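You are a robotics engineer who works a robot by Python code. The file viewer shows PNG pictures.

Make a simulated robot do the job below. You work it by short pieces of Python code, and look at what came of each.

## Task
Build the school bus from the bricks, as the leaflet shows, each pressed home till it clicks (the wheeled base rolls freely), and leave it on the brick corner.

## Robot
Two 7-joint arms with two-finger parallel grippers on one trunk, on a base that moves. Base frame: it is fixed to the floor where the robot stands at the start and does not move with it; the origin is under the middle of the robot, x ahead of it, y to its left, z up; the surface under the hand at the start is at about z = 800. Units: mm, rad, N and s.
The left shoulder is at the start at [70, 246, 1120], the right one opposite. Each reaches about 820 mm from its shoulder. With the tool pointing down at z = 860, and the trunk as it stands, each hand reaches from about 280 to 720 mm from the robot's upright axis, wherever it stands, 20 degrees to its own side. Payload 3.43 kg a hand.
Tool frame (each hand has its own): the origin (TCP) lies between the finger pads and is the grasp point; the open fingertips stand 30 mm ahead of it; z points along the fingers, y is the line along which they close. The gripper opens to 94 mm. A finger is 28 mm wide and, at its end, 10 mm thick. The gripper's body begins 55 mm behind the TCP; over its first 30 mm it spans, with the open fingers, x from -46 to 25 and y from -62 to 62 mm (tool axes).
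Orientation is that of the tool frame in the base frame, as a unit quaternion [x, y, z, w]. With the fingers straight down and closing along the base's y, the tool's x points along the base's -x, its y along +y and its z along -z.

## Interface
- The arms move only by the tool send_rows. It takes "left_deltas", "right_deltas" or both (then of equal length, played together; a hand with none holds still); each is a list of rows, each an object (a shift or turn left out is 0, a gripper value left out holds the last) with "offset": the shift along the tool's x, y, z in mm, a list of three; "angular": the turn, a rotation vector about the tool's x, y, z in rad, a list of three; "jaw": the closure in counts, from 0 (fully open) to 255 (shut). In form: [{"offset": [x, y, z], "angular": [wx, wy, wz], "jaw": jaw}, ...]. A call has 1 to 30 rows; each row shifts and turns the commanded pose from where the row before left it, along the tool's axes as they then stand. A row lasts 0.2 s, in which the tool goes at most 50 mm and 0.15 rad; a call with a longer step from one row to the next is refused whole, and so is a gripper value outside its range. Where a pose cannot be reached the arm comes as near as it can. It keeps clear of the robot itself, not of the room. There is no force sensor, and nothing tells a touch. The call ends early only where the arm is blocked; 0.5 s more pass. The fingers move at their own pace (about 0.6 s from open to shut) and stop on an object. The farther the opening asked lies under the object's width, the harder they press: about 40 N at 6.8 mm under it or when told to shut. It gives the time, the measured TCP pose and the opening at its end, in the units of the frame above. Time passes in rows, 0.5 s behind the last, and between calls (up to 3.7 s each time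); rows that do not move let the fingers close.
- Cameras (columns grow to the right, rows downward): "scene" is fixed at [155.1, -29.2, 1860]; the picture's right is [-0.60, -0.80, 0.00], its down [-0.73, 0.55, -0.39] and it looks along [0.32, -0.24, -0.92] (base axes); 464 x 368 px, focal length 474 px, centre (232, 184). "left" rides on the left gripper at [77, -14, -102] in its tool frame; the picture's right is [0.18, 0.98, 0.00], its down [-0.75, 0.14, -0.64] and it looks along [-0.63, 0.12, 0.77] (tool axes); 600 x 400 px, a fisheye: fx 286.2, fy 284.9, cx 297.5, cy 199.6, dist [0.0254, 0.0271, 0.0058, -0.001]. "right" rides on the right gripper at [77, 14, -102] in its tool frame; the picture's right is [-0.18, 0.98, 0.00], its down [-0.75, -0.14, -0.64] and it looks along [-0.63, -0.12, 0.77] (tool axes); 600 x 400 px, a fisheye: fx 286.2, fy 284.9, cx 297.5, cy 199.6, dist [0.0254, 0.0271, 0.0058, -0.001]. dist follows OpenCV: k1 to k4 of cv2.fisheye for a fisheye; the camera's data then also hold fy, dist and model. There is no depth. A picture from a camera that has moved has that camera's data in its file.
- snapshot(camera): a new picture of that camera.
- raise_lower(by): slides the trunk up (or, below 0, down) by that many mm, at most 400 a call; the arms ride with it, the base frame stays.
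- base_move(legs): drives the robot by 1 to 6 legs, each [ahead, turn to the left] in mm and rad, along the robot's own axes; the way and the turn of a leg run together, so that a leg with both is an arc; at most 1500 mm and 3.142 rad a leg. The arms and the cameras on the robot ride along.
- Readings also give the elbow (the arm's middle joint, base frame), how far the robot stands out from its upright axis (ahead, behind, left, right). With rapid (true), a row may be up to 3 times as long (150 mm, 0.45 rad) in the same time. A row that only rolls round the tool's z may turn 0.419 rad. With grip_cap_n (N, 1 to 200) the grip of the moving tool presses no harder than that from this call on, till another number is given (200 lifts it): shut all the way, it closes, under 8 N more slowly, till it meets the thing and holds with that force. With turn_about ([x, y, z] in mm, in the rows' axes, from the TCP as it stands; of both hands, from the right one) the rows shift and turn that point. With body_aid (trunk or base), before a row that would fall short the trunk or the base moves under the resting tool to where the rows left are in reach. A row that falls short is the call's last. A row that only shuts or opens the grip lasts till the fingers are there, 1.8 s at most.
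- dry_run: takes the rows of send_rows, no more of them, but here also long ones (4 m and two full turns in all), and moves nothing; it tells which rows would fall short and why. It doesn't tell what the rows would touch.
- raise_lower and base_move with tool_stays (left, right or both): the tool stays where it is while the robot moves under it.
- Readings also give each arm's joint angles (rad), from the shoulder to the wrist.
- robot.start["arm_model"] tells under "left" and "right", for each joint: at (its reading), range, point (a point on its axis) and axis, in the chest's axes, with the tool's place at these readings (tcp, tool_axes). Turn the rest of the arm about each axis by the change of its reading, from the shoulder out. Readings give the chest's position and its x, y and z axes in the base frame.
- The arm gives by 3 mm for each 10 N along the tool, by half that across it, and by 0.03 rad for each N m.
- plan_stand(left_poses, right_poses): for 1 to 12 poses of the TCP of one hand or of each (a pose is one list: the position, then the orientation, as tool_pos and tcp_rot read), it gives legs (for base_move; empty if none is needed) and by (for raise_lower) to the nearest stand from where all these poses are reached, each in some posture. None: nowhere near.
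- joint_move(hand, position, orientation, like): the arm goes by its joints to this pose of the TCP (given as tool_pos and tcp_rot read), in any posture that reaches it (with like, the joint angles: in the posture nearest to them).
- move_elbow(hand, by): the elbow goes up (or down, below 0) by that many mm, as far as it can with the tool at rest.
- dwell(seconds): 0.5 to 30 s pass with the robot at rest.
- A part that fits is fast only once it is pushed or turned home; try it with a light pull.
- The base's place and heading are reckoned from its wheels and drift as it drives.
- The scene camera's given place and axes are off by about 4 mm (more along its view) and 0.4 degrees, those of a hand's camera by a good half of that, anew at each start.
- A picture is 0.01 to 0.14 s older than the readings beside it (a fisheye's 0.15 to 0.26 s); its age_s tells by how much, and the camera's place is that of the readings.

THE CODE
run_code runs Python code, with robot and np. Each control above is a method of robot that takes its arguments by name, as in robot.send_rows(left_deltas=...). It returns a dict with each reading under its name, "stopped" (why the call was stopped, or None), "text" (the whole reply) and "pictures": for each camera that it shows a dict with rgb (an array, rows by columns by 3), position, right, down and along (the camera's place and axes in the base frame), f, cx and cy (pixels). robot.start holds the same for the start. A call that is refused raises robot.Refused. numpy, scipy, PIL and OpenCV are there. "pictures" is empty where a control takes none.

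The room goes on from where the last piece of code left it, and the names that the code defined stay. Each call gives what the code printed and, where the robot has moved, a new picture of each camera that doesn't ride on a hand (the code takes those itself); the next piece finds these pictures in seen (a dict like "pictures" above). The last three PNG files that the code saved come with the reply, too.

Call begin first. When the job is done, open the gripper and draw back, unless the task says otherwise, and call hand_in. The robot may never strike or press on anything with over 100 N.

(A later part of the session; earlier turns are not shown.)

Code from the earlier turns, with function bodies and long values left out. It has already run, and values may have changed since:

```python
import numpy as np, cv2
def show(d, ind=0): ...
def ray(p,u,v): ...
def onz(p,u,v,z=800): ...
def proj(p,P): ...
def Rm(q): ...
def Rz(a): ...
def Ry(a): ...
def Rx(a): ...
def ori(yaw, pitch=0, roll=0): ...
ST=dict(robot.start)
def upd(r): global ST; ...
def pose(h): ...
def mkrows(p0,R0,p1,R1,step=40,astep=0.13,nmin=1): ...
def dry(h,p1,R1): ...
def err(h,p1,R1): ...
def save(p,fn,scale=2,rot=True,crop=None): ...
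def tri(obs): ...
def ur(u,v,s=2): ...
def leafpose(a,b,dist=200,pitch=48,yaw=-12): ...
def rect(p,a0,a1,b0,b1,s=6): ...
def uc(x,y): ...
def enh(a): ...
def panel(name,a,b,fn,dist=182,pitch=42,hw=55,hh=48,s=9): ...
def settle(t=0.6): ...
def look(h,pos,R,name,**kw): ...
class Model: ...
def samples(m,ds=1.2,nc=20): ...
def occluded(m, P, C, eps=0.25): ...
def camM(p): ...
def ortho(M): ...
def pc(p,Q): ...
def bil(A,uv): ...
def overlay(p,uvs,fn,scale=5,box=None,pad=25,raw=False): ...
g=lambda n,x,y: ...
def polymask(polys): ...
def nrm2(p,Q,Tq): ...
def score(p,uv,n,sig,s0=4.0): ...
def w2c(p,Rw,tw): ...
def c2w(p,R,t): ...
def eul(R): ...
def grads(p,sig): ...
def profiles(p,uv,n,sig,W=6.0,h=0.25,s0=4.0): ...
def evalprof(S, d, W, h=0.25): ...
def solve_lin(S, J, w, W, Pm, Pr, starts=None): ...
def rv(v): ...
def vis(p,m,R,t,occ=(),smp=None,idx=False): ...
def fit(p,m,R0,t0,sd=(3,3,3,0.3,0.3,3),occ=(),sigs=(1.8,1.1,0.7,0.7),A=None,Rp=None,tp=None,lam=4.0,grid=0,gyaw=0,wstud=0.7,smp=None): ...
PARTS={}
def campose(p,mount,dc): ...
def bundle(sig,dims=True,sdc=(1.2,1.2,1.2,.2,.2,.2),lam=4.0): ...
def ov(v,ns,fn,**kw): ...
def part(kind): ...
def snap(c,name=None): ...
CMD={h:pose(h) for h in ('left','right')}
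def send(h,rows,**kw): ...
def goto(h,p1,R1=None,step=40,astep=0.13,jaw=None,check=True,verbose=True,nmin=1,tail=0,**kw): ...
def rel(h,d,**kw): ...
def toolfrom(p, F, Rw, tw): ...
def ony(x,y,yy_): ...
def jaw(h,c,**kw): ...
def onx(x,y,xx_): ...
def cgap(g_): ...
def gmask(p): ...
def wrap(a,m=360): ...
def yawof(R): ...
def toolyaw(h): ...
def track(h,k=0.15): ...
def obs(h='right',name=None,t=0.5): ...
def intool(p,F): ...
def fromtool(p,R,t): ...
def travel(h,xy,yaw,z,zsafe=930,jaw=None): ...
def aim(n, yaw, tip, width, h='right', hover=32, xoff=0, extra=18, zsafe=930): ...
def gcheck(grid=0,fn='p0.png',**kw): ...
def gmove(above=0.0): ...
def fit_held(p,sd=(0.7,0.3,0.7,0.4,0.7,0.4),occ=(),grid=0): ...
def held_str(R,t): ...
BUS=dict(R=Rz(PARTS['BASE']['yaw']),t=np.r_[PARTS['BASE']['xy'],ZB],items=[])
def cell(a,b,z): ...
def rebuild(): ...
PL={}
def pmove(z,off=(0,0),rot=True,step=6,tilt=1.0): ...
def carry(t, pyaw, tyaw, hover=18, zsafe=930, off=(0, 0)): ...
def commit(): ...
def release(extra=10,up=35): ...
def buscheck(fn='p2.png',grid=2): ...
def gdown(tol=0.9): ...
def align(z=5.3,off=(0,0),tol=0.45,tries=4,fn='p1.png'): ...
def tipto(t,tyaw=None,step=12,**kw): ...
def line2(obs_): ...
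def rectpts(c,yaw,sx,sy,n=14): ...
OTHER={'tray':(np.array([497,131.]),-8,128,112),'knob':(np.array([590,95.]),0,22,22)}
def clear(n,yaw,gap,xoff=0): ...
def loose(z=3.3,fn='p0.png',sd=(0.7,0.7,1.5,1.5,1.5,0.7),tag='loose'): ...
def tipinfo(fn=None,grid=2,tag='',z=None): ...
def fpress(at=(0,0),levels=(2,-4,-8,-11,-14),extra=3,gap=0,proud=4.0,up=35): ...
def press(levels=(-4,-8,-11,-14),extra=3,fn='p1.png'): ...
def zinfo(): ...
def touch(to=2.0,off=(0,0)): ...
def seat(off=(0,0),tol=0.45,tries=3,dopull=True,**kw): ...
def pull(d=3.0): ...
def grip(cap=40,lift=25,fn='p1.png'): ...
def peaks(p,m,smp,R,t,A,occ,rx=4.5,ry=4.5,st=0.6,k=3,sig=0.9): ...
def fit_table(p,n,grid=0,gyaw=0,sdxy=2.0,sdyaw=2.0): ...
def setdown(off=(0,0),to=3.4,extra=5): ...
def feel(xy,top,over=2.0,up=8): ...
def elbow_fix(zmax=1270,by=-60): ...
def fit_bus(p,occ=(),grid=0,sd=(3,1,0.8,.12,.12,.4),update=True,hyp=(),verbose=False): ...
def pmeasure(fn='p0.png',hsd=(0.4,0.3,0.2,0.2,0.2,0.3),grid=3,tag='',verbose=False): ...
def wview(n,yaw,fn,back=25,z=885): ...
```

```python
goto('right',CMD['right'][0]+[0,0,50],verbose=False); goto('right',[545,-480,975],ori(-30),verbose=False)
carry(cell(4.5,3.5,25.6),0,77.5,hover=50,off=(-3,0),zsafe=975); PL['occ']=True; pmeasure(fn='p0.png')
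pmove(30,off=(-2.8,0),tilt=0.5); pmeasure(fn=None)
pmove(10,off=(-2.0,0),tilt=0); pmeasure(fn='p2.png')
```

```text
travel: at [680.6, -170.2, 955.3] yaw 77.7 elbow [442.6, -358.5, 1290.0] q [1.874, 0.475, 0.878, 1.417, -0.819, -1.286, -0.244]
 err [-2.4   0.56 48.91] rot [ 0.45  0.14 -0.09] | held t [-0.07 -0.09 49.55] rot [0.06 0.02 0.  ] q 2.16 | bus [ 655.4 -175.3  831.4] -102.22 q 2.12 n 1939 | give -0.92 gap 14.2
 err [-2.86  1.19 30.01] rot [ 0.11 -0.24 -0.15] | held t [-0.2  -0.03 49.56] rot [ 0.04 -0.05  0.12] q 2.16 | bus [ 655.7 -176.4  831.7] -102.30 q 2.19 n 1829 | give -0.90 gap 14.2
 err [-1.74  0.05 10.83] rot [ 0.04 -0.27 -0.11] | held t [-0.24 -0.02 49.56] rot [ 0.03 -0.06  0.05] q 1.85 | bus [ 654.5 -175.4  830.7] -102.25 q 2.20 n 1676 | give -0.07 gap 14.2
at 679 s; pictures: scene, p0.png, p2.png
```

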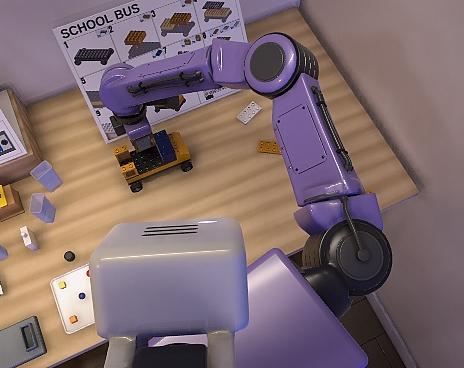

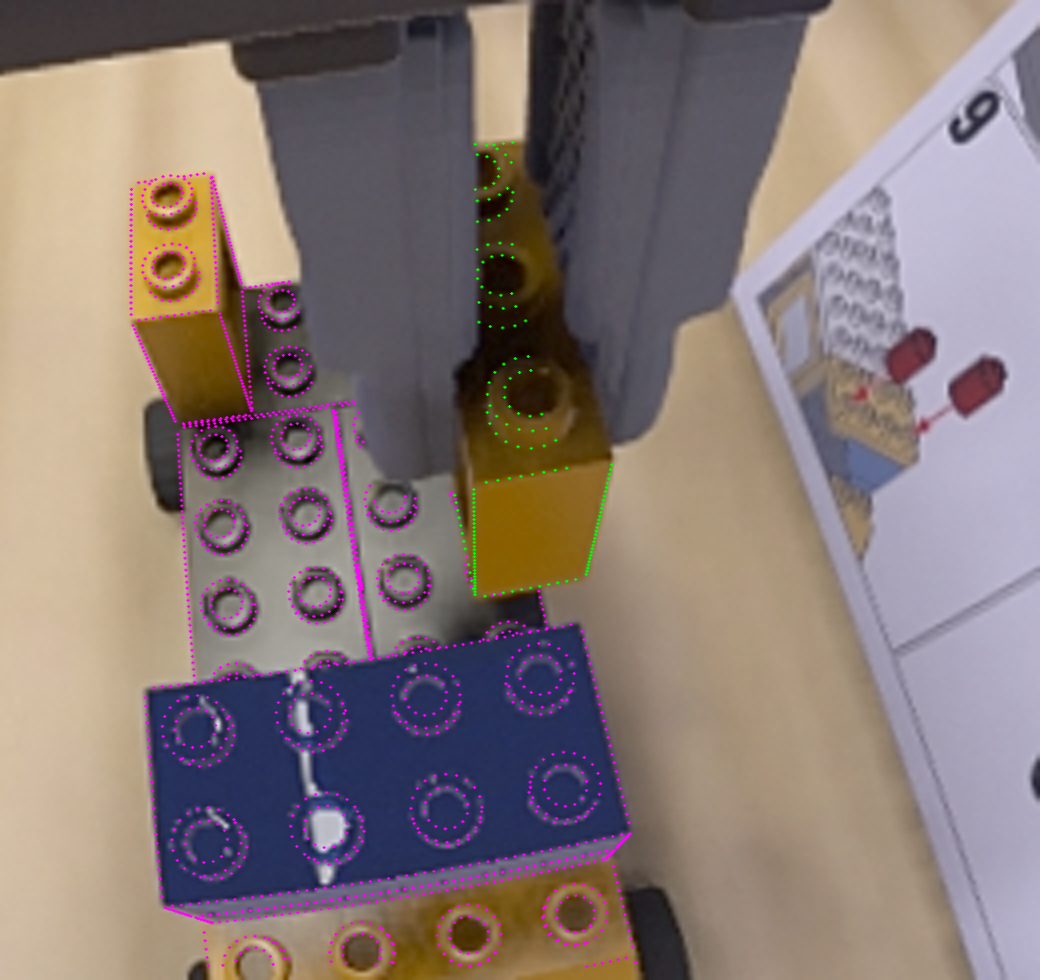

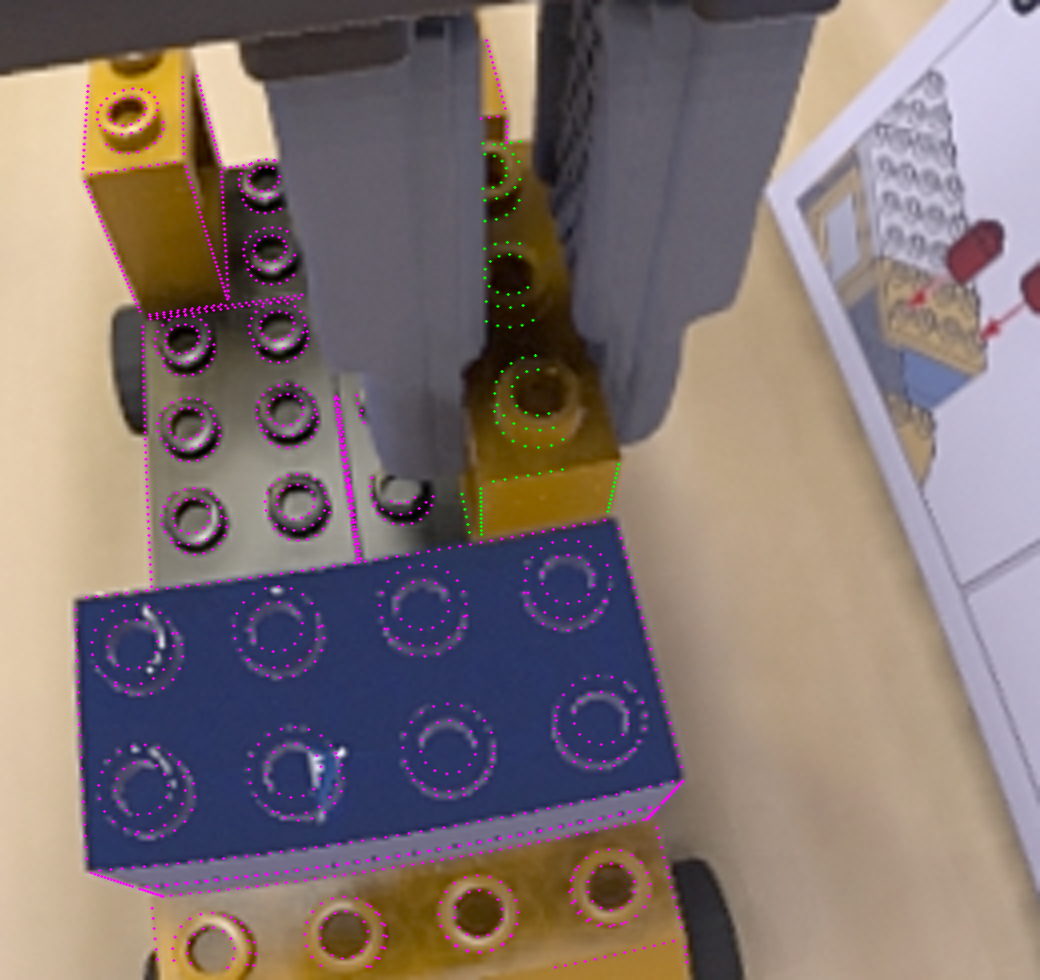

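```python
if seat(off=(-0.15,0),dopull=False,levels=(-2,-4.5,-7,-10),extra=3.5):
    release(extra=6,up=35); loose(z=0,fn='p2.png'); commit()
```

```text
align err [-0.43  0.52  5.01] rot [-0.18 -0.32 -0.02] | held t [-0.24 -0.06 49.57] rot [ 0.03 -0.04  0.03] q 1.70 | bus [ 655.8 -175.   831.6] -102.21 q 2.12 n 1622 | give -0.35 gap 14.2
  up err [-0.6   0.64  6.64] rot [-0.32 -0.27  0.01] | held t [-0.23 -0.07 49.56] rot [ 0.05 -0.04  0.03] q 1.81 | bus [ 656.8 -174.6  831.8] -102.44 q 2.19 n 1634 | give -0.73 gap 14.2
align err [-0.64 -0.48  5.69] rot [-0.04 -0.29 -0.  ] | held t [-0.26 -0.05 49.58] rot [ 0.03 -0.05  0.02] q 1.76 | bus [ 655.4 -177.5  831.4] -102.19 q 2.16 n 1616 | give -0.32 gap 14.2
  up err [-0.67 -0.21  7.26] rot [-0.12 -0.29 -0.1 ] | held t [-0.27  0.   49.57] rot [ 0.03 -0.05  0.08] q 1.69 | bus [ 655.6 -175.2  831.6] -102.29 q 2.16 n 1634 | give -0.76 gap 14.2
align err [-0.49  0.42  5.76] rot [-0.3  -0.32  0.5 ] | held t [-0.25 -0.03 49.57] rot [ 0.03 -0.04  0.03] q 1.71 | bus [ 656.  -176.4  831.8] -102.36 q 2.11 n 1614 | give -0.29 gap 14.2
  up err [-1.01 -0.25  7.9 ] rot [-0.07 -0.32  0.39] | held t [-0.26  0.01 49.57] rot [ 0.03 -0.05  0.1 ] q 1.74 | bus [ 656.1 -176.5  832.7] -102.34 q 2.14 n 1635 | give -0.16 gap 14.2
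align err [-0.33  0.46  5.33] rot [-0.28 -0.31 -0.  ] | held t [-0.26 -0.05 49.58] rot [ 0.03 -0.04  0.02] q 1.69 | bus [ 655.2 -177.4  832.1] -102.38 q 2.12 n 1623 | give -0.12 gap 14.2
not aligned
at 687 s; pictures: scene, p1.png
```

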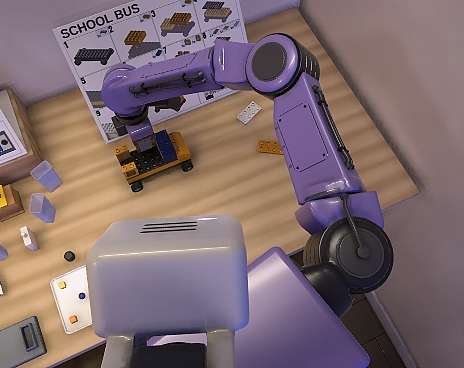

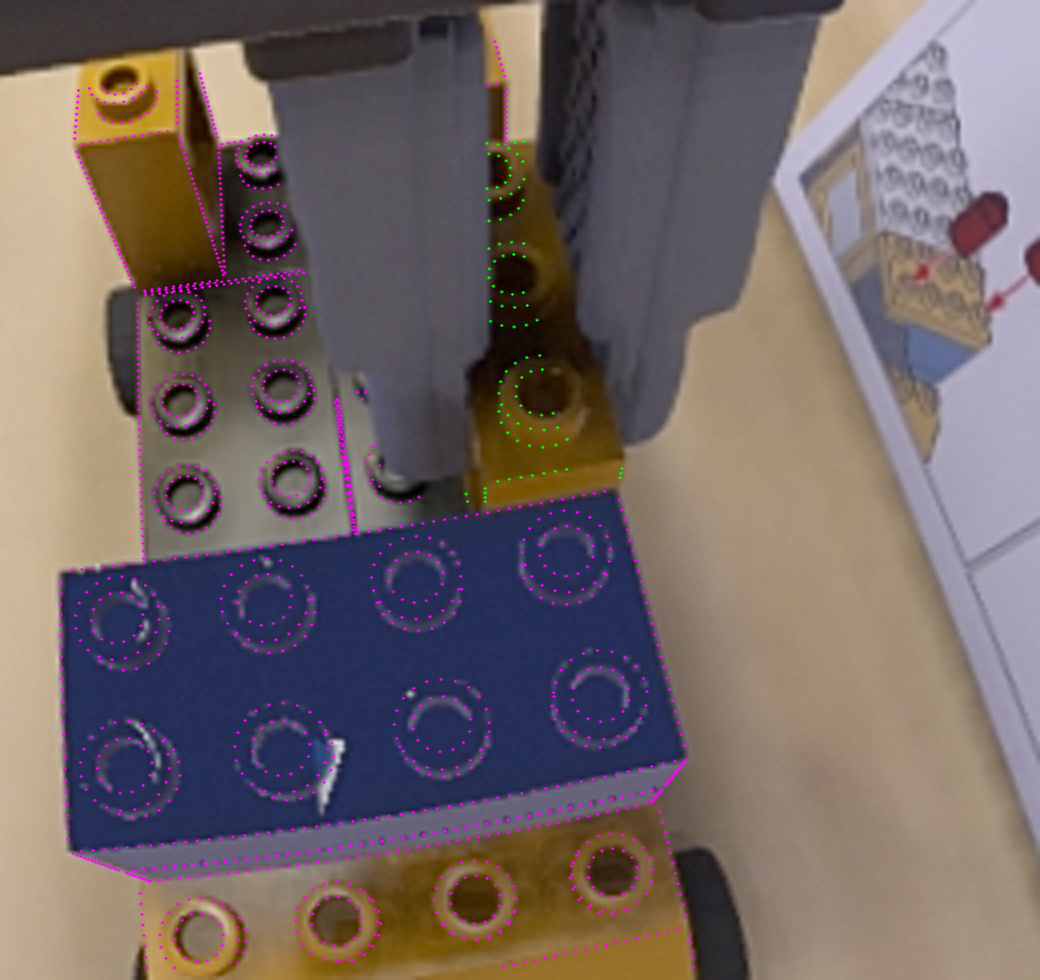

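```python
touch(off=(-0.3,0.1))
if np.abs(PL['e'][:2]).max()<0.7 and PL['e'][2]<4.2 and press(levels=(-2,-4.5,-7,-10),extra=3.5):
    release(extra=6,up=35); loose(z=0,fn='p2.png'); commit()
```

```text
touch cmd 2.0 read 0.3 err [-0.81 -0.07  2.55] rot [-0.16 -0.33 -0.03] | held t [-0.27 -0.06 49.57] rot [ 0.02 -0.05  0.01] q 1.76 | bus [ 655.  -177.2  831.2] -102.31 q 2.18 n 1590 | give 0.43 gap 14.2
at 688 s; pictures: scene, p1.png
```

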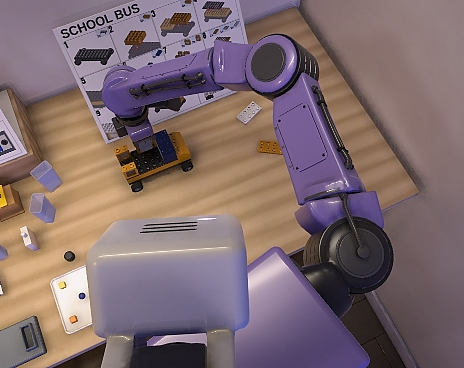

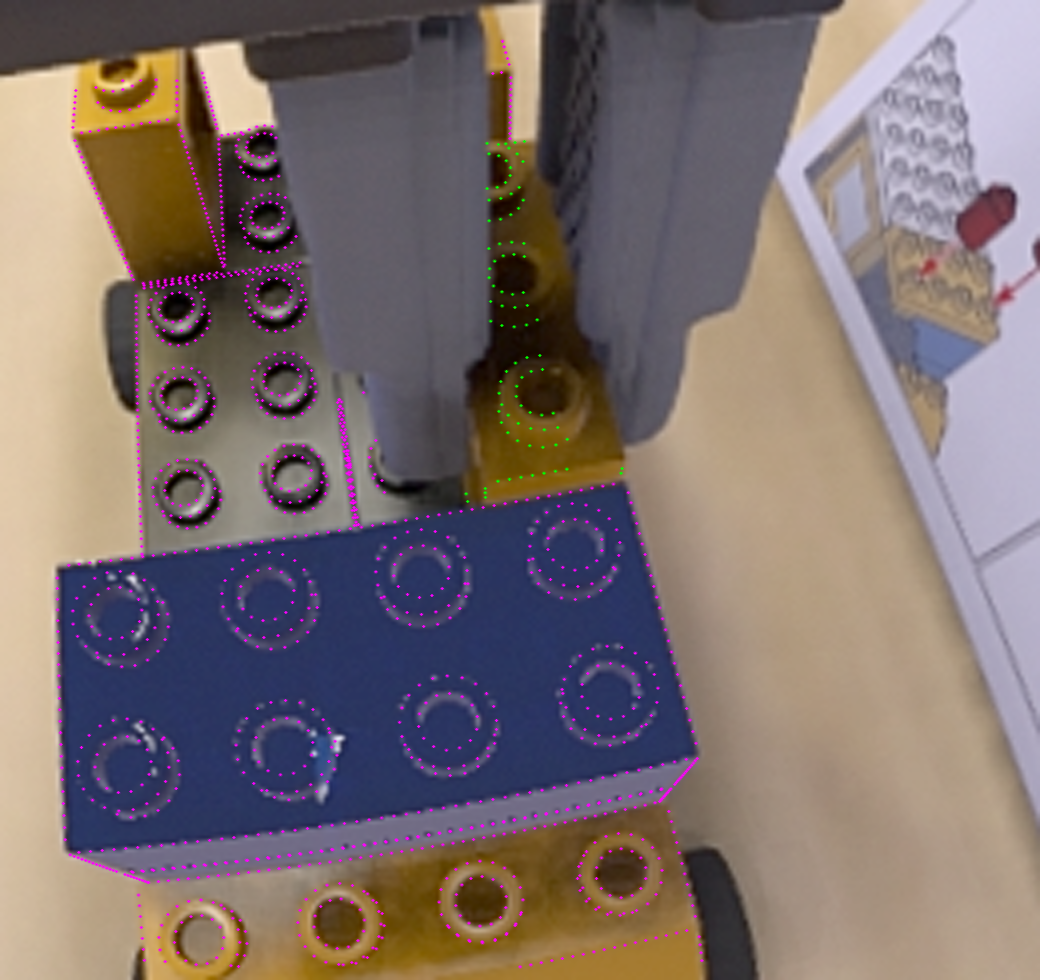

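```python
if press(levels=(-2,-4.5,-7,-10),extra=3.5):
    release(extra=6,up=35); loose(z=0,fn='p2.png'); commit()
```

```text
press cmd -2.0 read 1.3 err [-0.78 -0.13  1.98] rot [-0.18 -0.15 -0.05] | held t [-0.28 -0.02 49.46] rot [ 0.02 -0.17  0.01] q 1.69 | bus [ 655.6 -177.8  832.1] -102.28 q 2.12 n 1578 | give 3.74 gap 14.2
press cmd -4.5 read -1.5 err [-0.78 -0.06 -0.66] rot [ 0.03 -0.04 -0.05] | held t [-0.27 -0.03 49.42] rot [ 0.03 -0.27  0.01] q 1.87 | bus [ 656.1 -176.5  831.8] -102.36 q 2.19 n 1558 | give 3.56 gap 14.2
extra cmd -8.0 read -1.7 err [-0.79 -0.   -0.8 ] rot [ 0.2   0.03 -0.02] | held t [-0.27 -0.09 49.44] rot [ 0.04 -0.22 -0.02] q 1.95 | bus [ 655.2 -177.2  831.6] -102.28 q 2.18 n 1555 | give 6.94 gap 14.2
eased cmd -1.2 read -0.5 err [-0.79 -0.06 -0.82] rot [-0.14  0.05  0.  ] | held t [-0.27 -0.08 49.44] rot [ 0.05 -0.22 -0.02] q 1.86 | bus [ 655.3 -178.3  832.7] -102.38 q 2.11 n 1552 | give 0.11 gap 14.2
loose err [-0.04  0.15  0.69] rot [ 0.37  0.12 -0.16] q [2.26, 2.25] 237 | bus [ 655.4 -178.5  832.1] -102.23 2.21
placed ['Y2', 'Y1', 'Y5', 'Y4', 'Y3', 'K3', 'K4', 'K2', 'K1', 'SL', 'B2', 'B1', 'U2', 'U1', 'T1']
at 696 s; pictures: scene, p1.png, p2.png
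```

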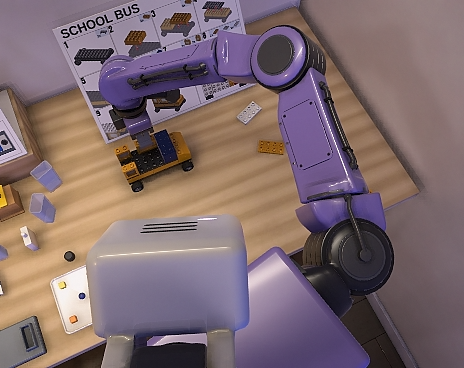

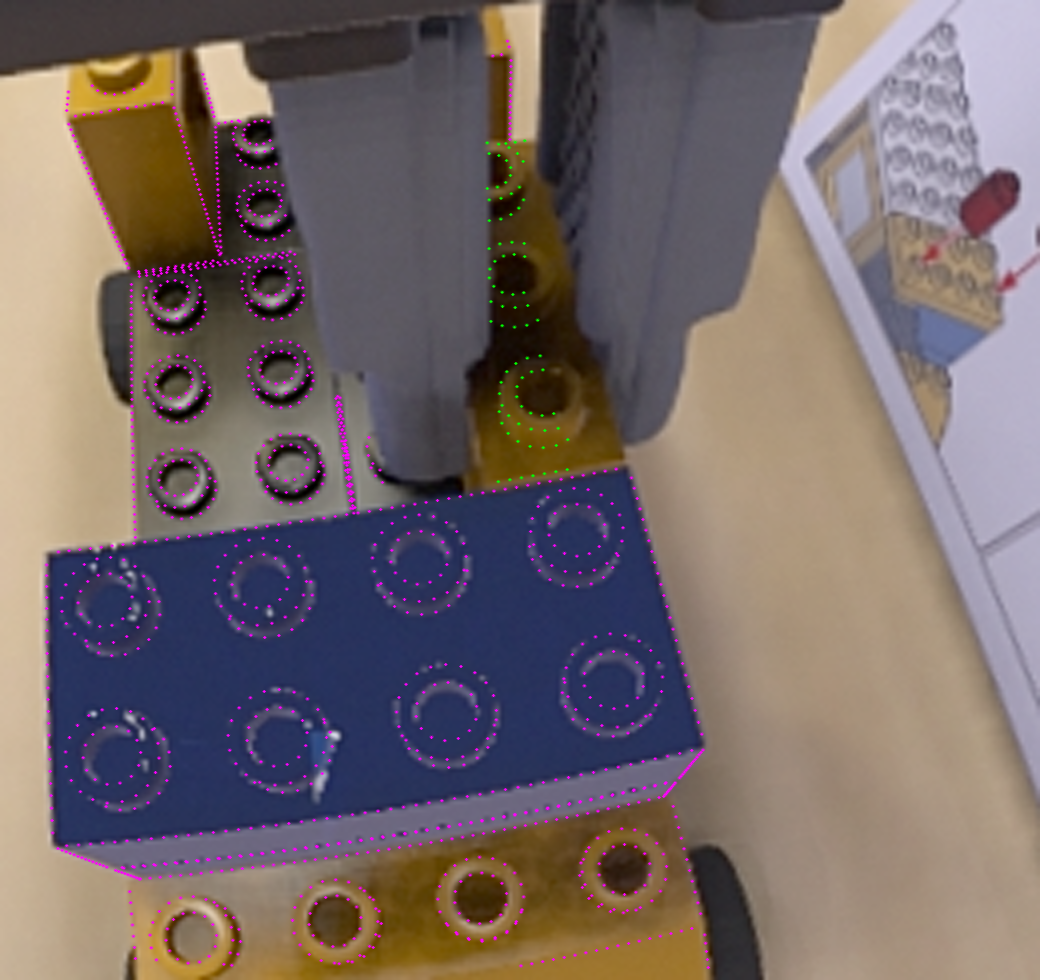

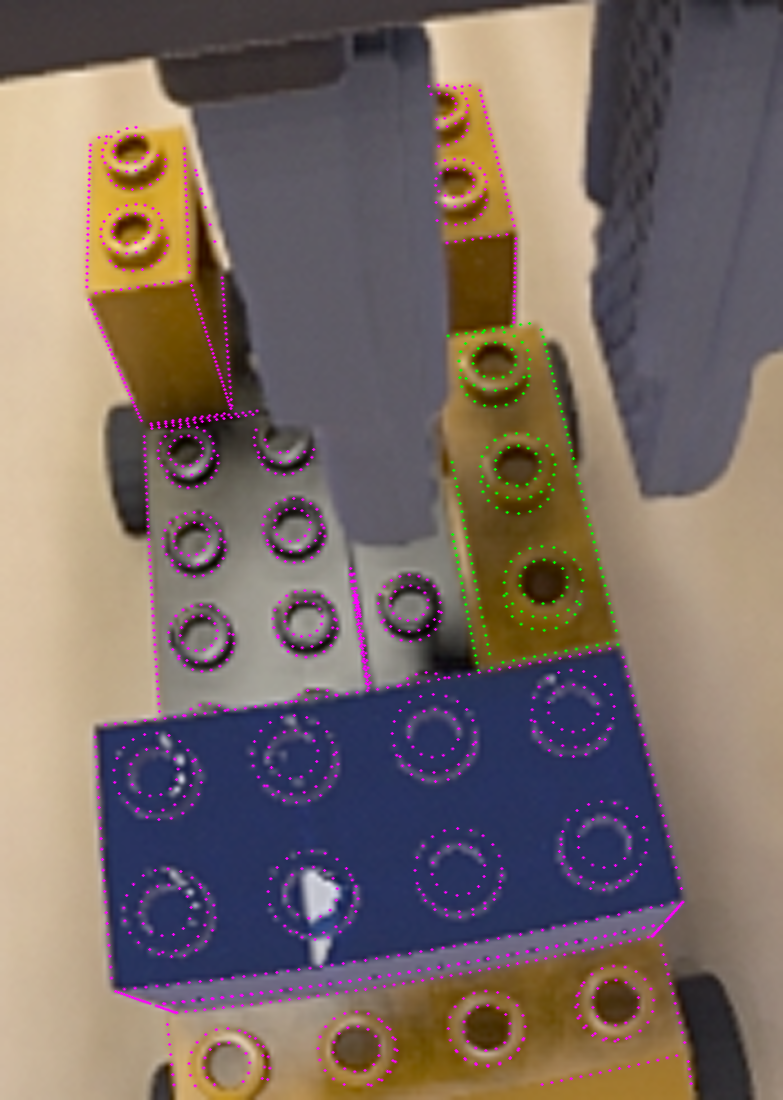

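```python
travel('right',[470,-420],79,960,zsafe=965,jaw=cgap(34))
F=aim('T2',79.1,20,16,extra=18,hover=36,zsafe=915); print(ST['stands out'])
gmove(above=10); gcheck(); gdown(tol=0.8); F=grip()
```

```text
travel: at [471.9, -418.5, 959.0] yaw 79.0 elbow [157.7, -528.8, 1176.9] q [2.347, 1.836, 0.63, 2.164, -1.248, -1.848, -0.367]
travel: at [284.6, -509.7, 887.8] yaw 79.1 elbow [-29.8, -441.0, 1178.6] q [1.74, 2.489, 0.99, 2.262, -1.543, -1.548, -1.051]
T2 world [ 284.9 -510.2  799.7] -100.3 q 1.85 n 370 | in tool [-1.73  0.89 87.67] to go [ -0.44   1.6  -37.69] dyaw 0.53
[434.0, 272.0, 581.0, 611.0]
T2 world [ 284.9 -509.9  799.7] -100.5 q 1.94 n 368 | in tool [ 0.11  0.68 60.01] to go [ -0.66  -0.04 -10.01] dyaw -0.01
T2 world [ 284.4 -510.7  799.4] -100.6 q 2.1 n 366 | in tool [-0.24  0.63 50.21] to go [-0.57  0.34 -0.21] dyaw -0.08
gap 14.6 14.6
held free t [-0.32 -0.08 50.34] rot [-0.1  -0.35  0.05] q 1.93
held t [-0.08 -0.06 50.25] rot [-0.03 -0.07  0.03] q 1.91 n 177 gap 14.6
at 708 s; pictures: scene, p0.png, p1.png
```

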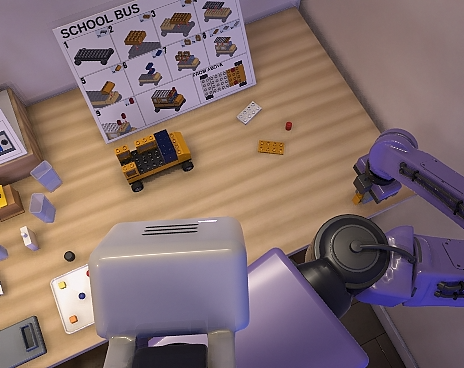

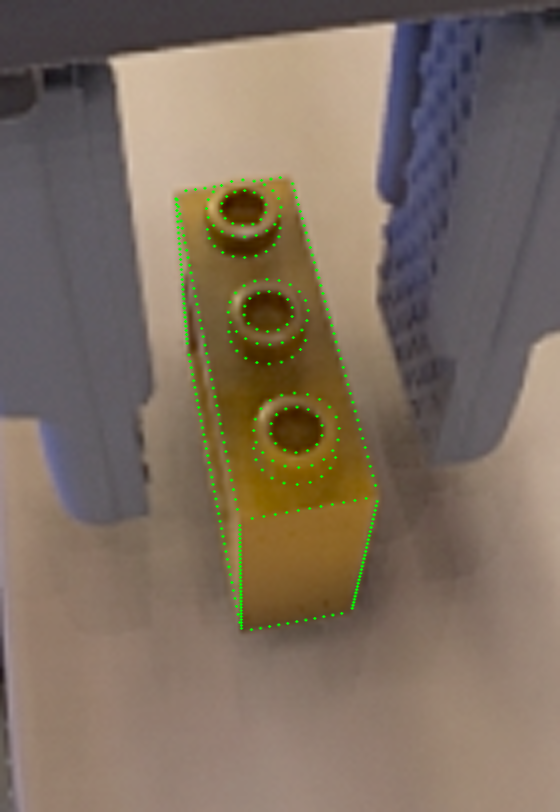

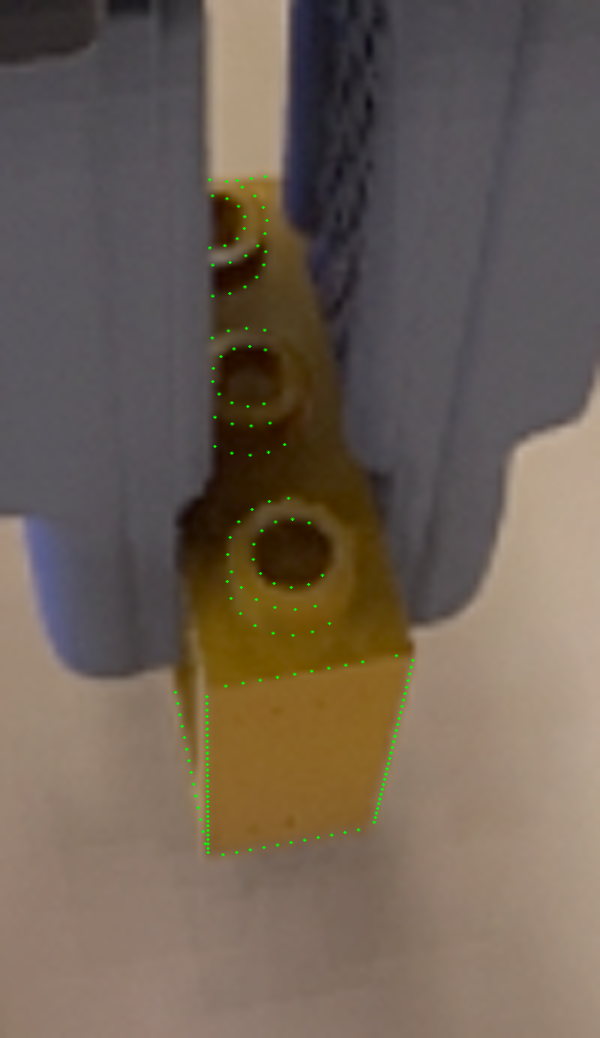

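```python
goto('right',CMD['right'][0]+[10,0,25],verbose=False); goto('right',[470,-420,965],verbose=False)
carry(cell(4.5,0.5,25.6),0,77.5,hover=50,off=(-3,0),zsafe=975); PL['occ']=True; pmeasure(fn='p0.png')
pmove(30,off=(-2.8,0),tilt=0.5); pmeasure(fn=None)
pmove(10,off=(-2.0,0),tilt=0); pmeasure(fn='p2.png')
```

```text
travel: at [637.7, -163.1, 957.2] yaw 77.7 elbow [421.1, -408.4, 1222.7] q [1.571, 0.696, 1.344, 1.637, -1.114, -1.602, 0.07]
 err [-1.74  3.02 49.94] rot [-0.14  0.03 -0.2 ] | held t [ 0.03 -0.09 50.23] rot [-0.04 -0.01  0.01] q 2.39 | bus [ 656.5 -177.4  831.3] -102.32 q 1.87 n 1998 | give -0.03 gap 14.6
 err [-2.6  -0.62 30.68] rot [-0.02  0.03  0.32] | held t [-0.01 -0.12 50.23] rot [-0.02 -0.04 -0.  ] q 2.36 | bus [ 654.1 -177.9  831.9] -102.40 q 1.88 n 1983 | give 0.66 gap 14.6
 err [-3.06 -0.29 10.  ] rot [-0.08  0.   -0.15] | held t [-0.11 -0.09 50.22] rot [-0.05 -0.1   0.01] q 2.26 | bus [ 655.8 -177.4  832.4] -102.45 q 1.86 n 1869 | give 0.64 gap 14.6
at 719 s; pictures: scene, p0.png, p2.png
```

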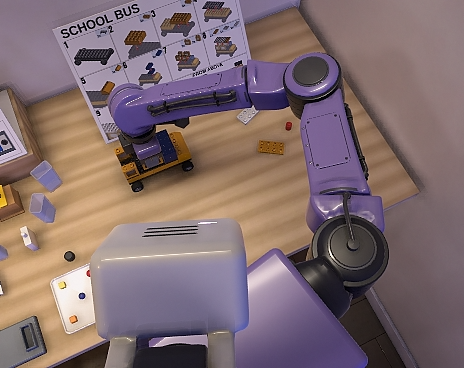

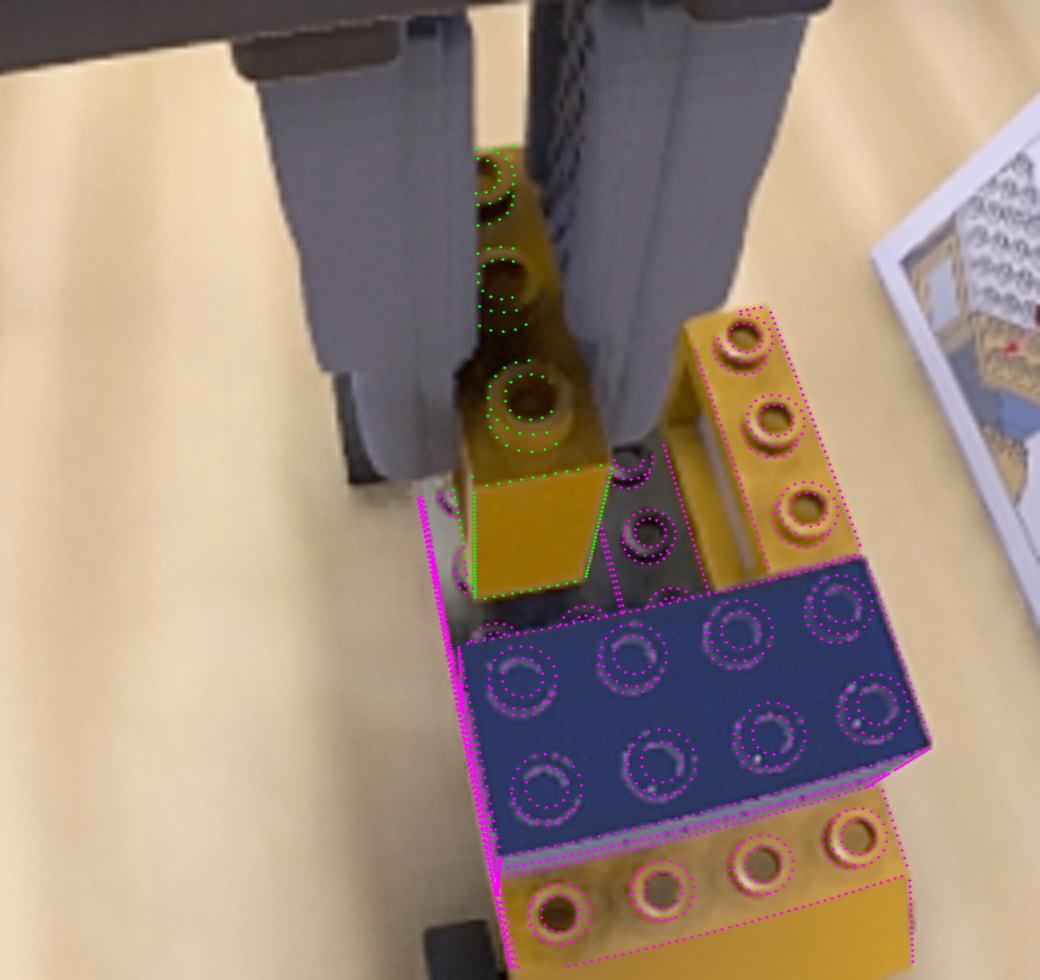

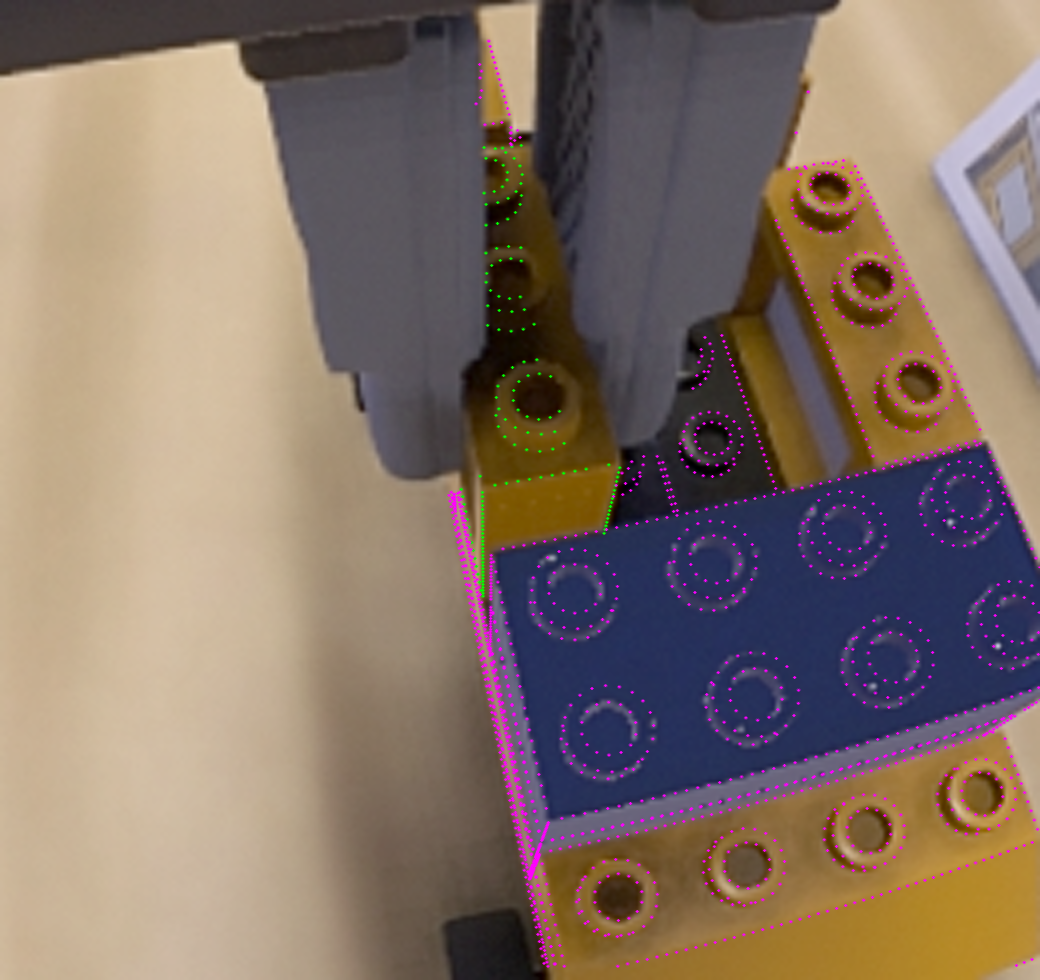

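```python
def seat(off=(0,0),tol=0.5,tries=3,dopull=True,zin=4.3,**kw):
    for i in range(tries):
        if not align(off=off,tol=tol) and np.abs(PL['e'][:2]-off).max()>0.8: print('not aligned'); return False
        touch(off=off)
        if np.abs(PL['e'][:2]-off).max()<0.65 and PL['e'][2]<zin: return press(**kw) and (not dopull or pull())
        print('off at touch'); rel('right',[0,0,6],verbose=False); pmeasure(fn=None,tag='lifted')
    return False
if seat(off=(-0.45,0),dopull=False,zin=3.9,levels=(-2,-4.5,-7,-10),extra=3.5):
    release(extra=6,up=35); loose(z=0,fn='p2.png'); commit()
```

```text
align err [-0.18 -0.28  4.81] rot [-0.12 -0.03 -0.16] | held t [-0.11 -0.08 50.23] rot [-0.04 -0.1   0.02] q 2.13 | bus [ 655.2 -177.9  832.1] -102.34 q 1.88 n 1810 | give 0.16 gap 14.6
touch cmd 2.0 read 2.6 err [-0.15  0.31  3.13] rot [ 0.05  0.02 -0.03] | held t [-0.11 -0.12 50.22] rot [-0.02 -0.1  -0.05] q 1.99 | bus [ 655.6 -178.2  831.8] -102.42 q 1.92 n 1796 | give 1.27 gap 14.6
press cmd -2.0 read 1.7 err [-0.15  0.25  1.05] rot [ 0.07  0.22 -0.07] | held t [-0.13 -0.09 50.15] rot [-0.05 -0.24 -0.02] q 2.19 | bus [ 655.5 -177.9  832.4] -102.51 q 1.88 n 1791 | give 3.12 gap 14.6
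press cmd -4.5 read -0.5 err [-0.17  0.23 -0.14] rot [ 0.13  0.11 -0.08] | held t [-0.15 -0.09 50.18] rot [-0.06 -0.19 -0.02] q 2.10 | bus [ 655.6 -177.1  832.1] -102.52 q 1.84 n 1783 | give 4.47 gap 14.6
extra cmd -8.0 read -0.1 err [-0.16  0.21 -0.22] rot [ 0.25 -0.02 -0.08] | held t [-0.15 -0.07 50.17] rot [-0.05 -0.21 -0.01] q 2.07 | bus [ 655.1 -177.9  832.2] -102.44 q 1.82 n 1783 | give 7.88 gap 14.6
eased cmd -0.5 read -0.1 err [-0.13  0.25 -0.22] rot [ 0.09 -0.07 -0.08] | held t [-0.13 -0.11 50.18] rot [ 0.05 -0.17 -0.01] q 2.00 | bus [ 655.3 -179.1  832.5] -102.36 q 1.86 n 1784 | give 0.38 gap 14.6
loose err [0.4  2.57 1.32] rot [ 3.5   0.36 -0.19] q [2.25, 2.46] 248 | bus [ 655.5 -179.1  831.7] -102.37 1.83
placed ['Y2', 'Y1', 'Y5', 'Y4', 'Y3', 'K3', 'K4', 'K2', 'K1', 'SL', 'B2', 'B1', 'U2', 'U1', 'T1', 'T2']
at 729 s; pictures: scene, p1.png, p2.png
```

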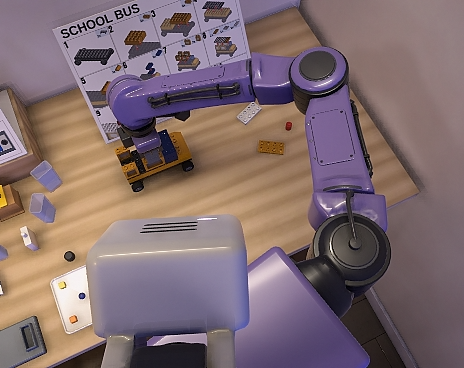

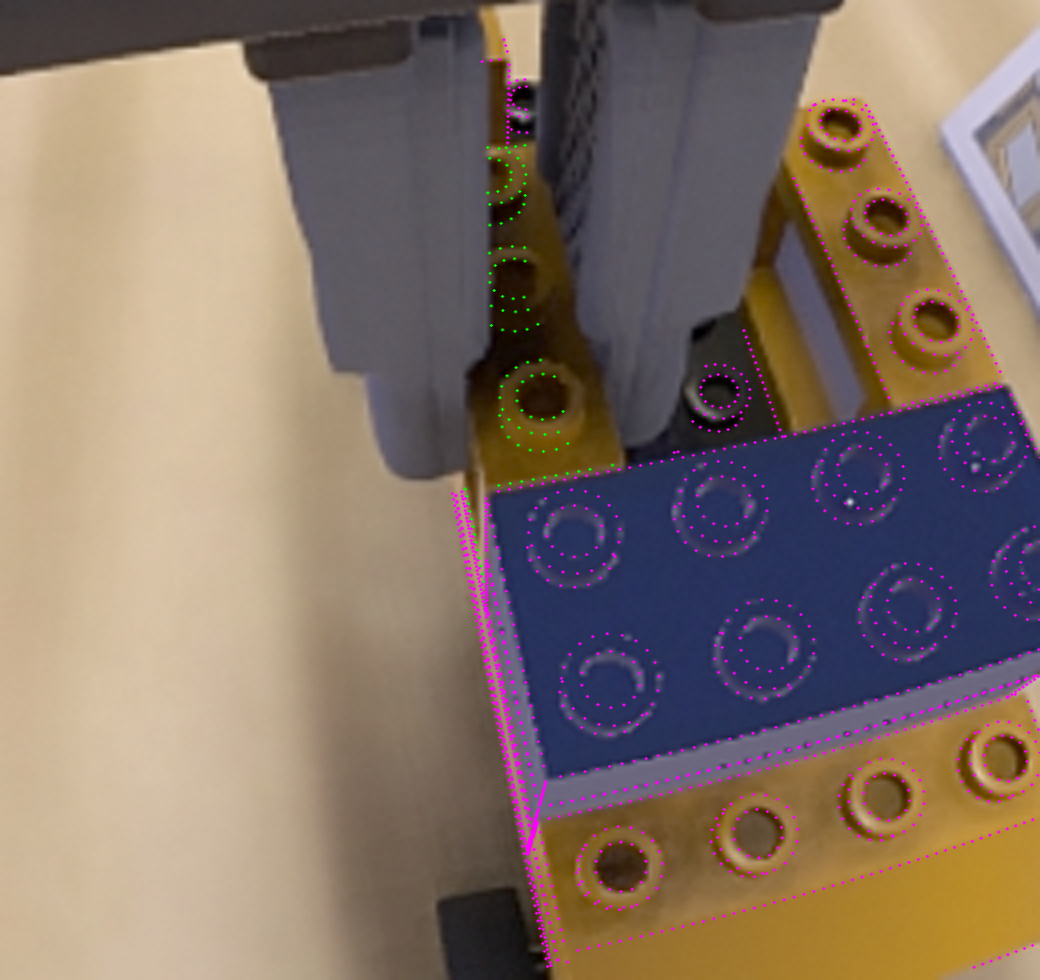

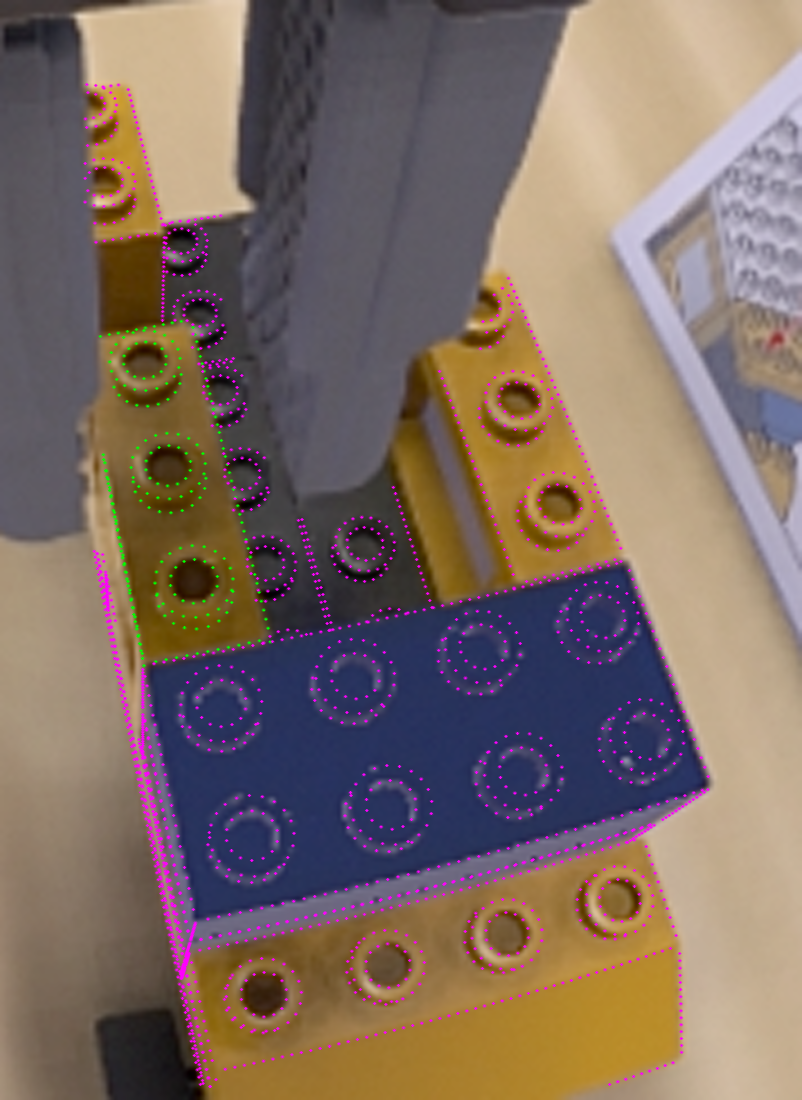

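```python
def inspect_(t,yaw,z,pitch=0,fn='p0.png',name=None,zsafe=985,scale=5):
    c=BUS['t']+BUS['R']@np.r_[t,0]
    travel('right',c[:2],yaw,max(z,zsafe) if pitch else z,zsafe=zsafe,jaw=0)
    if pitch: goto('right',np.r_[c[:2],z],ori(yaw,pitch),step=25,verbose=False)
    p=obs(name=name); F=fit_bus(p); print('bus',F['tw'].round(1),round(yawof(F['Rw']),2),round(F['q'],2),F['n'])
    overlay(p,[F['uv']],fn,scale=scale,pad=18,raw=True); overlay(p,[F['uv']],fn.replace('.png','o.png'),scale=scale,pad=18); return p,F
p,F=inspect_((-10,-55),-12.5,945,pitch=22,name='side1')
```

```text
travel: at [603.5, -157.7, 986.8] yaw -12.5 elbow [414.0, -414.7, 1277.9] q [1.798, 0.71, 1.136, 1.791, -1.025, -1.499, 1.682]
bus [ 654.7 -178.8  832.4] -102.42 2.36 2768
at 735 s; pictures: scene, p0.png, p0o.png
```

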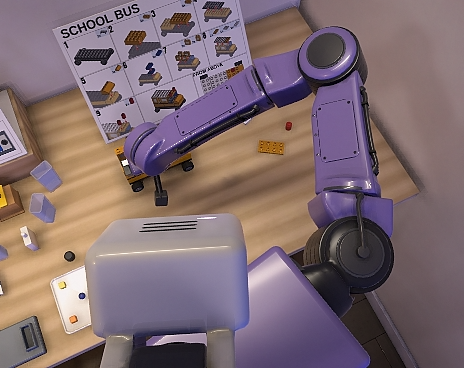

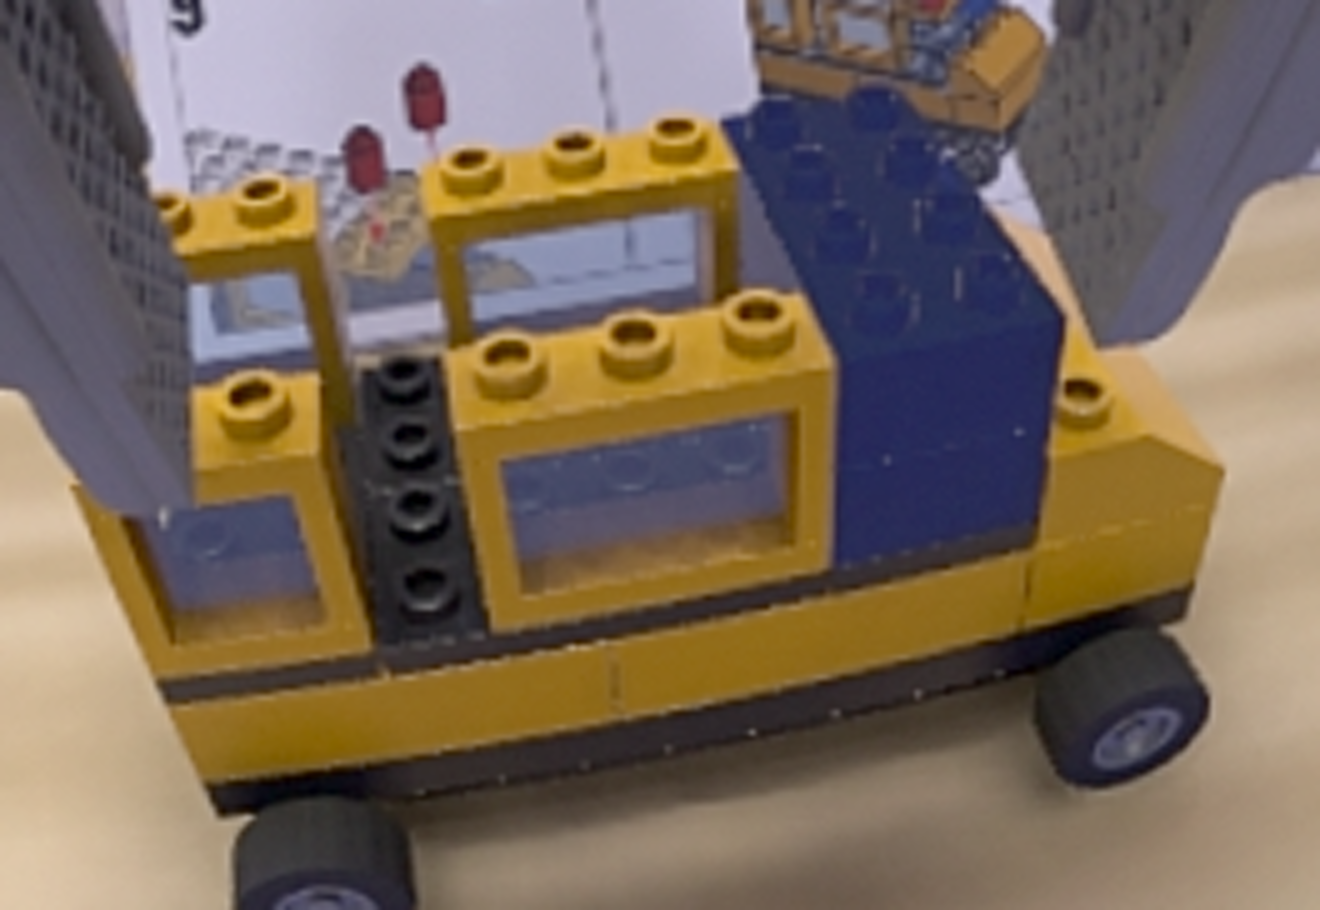

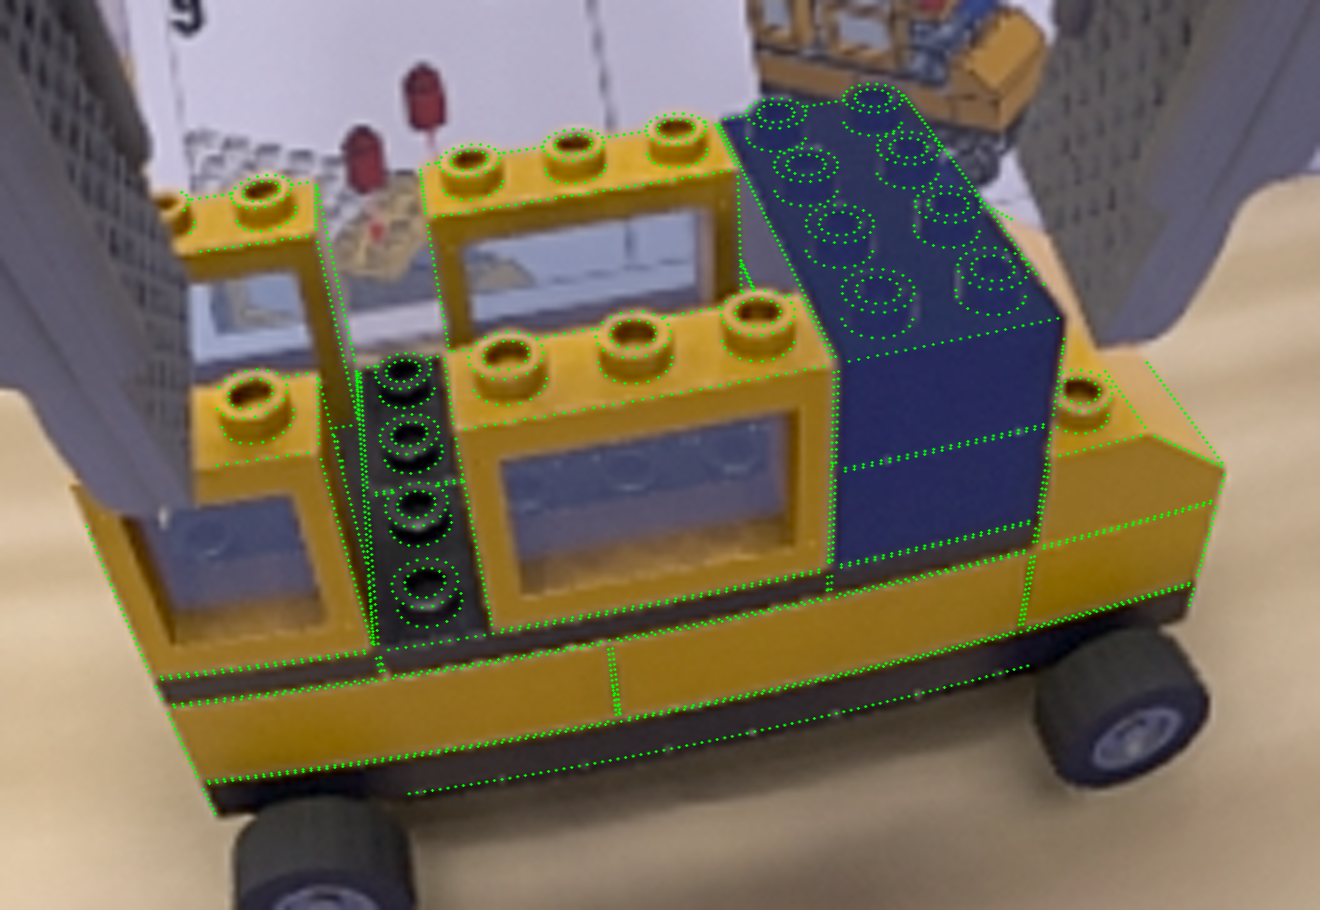

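```python
goto('right',CMD['right'][0]+[0,0,35],ori(-12.5),verbose=False)
print(clear('YP',-43.8,80),clear('W24',10.5,80),clear('W44',29.5,80,-8),clear('W44',119.5,80,-8))
F=aim('YP',-43.8,2.0,64,extra=16,zsafe=970)
gmove(above=4); gcheck(); gdown(tol=0.7); F=grip()
carry(cell(7,2,64),90,77.5,hover=20,zsafe=965); pmeasure(fn='p2.png')
pmove(9,tilt=0.5); pmeasure(fn='p2.png')
```

```text
[(34.7, 'R2'), (44.5, 'W24'), (141.3, 'bus')] [(55.6, 'YP'), (77.4, 'R2'), (131.8, 'bus')] [(142.1, 'R1'), (143.2, 'bus'), (191.7, 'tray')] [(107.9, 'R1'), (129.0, 'bus'), (196.8, 'tray')]
!! reading off the command by [-3.8  1.2 -1.7]
travel: at [526.2, -433.3, 863.2] yaw -43.8 elbow [257.7, -526.2, 1227.5] q [1.824, 1.389, 0.768, 1.815, -1.337, -1.203, 1.532]
YP world [ 524.8 -432.6  799.8] -133.8 q 2.17 n 562 | in tool [ 2.07 -0.24 64.61] to go [ -1.63   1.31 -32.61] dyaw 0.04
YP world [ 525.1 -431.3  799.3] -133.8 q 1.9 n 562 | in tool [-1.67 -0.39 34.72] to go [ 0.93 -1.43 -2.72] dyaw 0.07
YP world [ 524.8 -432.3  799.7] -133.9 q 1.99 n 563 | in tool [-0.15  0.58 32.52] to go [ 0.5   0.31 -0.52] dyaw 0.13
gap 63.1 63.1
held free t [-0.24 -0.09 32.63] rot [ 0.15  0.27 -0.06] q 1.82
held t [-0.23 -0.06 32.57] rot [ 0.03  0.04 -0.09] q 1.82 n 493 gap 63.1
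travel: at [648.6, -210.2, 948.1] yaw 77.6 elbow [409.1, -423.4, 1244.3] q [1.667, 0.75, 1.175, 1.599, -1.08, -1.473, -0.099]
 err [ 1.37  0.54 19.35] rot [-0.02 -0.12 -0.1 ] | held t [-0.2  -0.07 32.53] rot [ 0.02  0.01 -0.1 ] q 2.38 | bus [ 655.3 -177.8  832.4] -102.48 q 2.07 n 1968 | give -0.67 gap 63.1
 err [ 0.59 -0.11  9.5 ] rot [ 0.02 -0.03 -0.15] | held t [-0.2  -0.07 32.5 ] rot [ 0.02 -0.02 -0.1 ] q 2.41 | bus [ 654.5 -177.9  831.4] -102.35 q 1.97 n 1871 | give -0.20 gap 63.1
at 754 s; pictures: scene, p0.png, p1.png, p2.png
```

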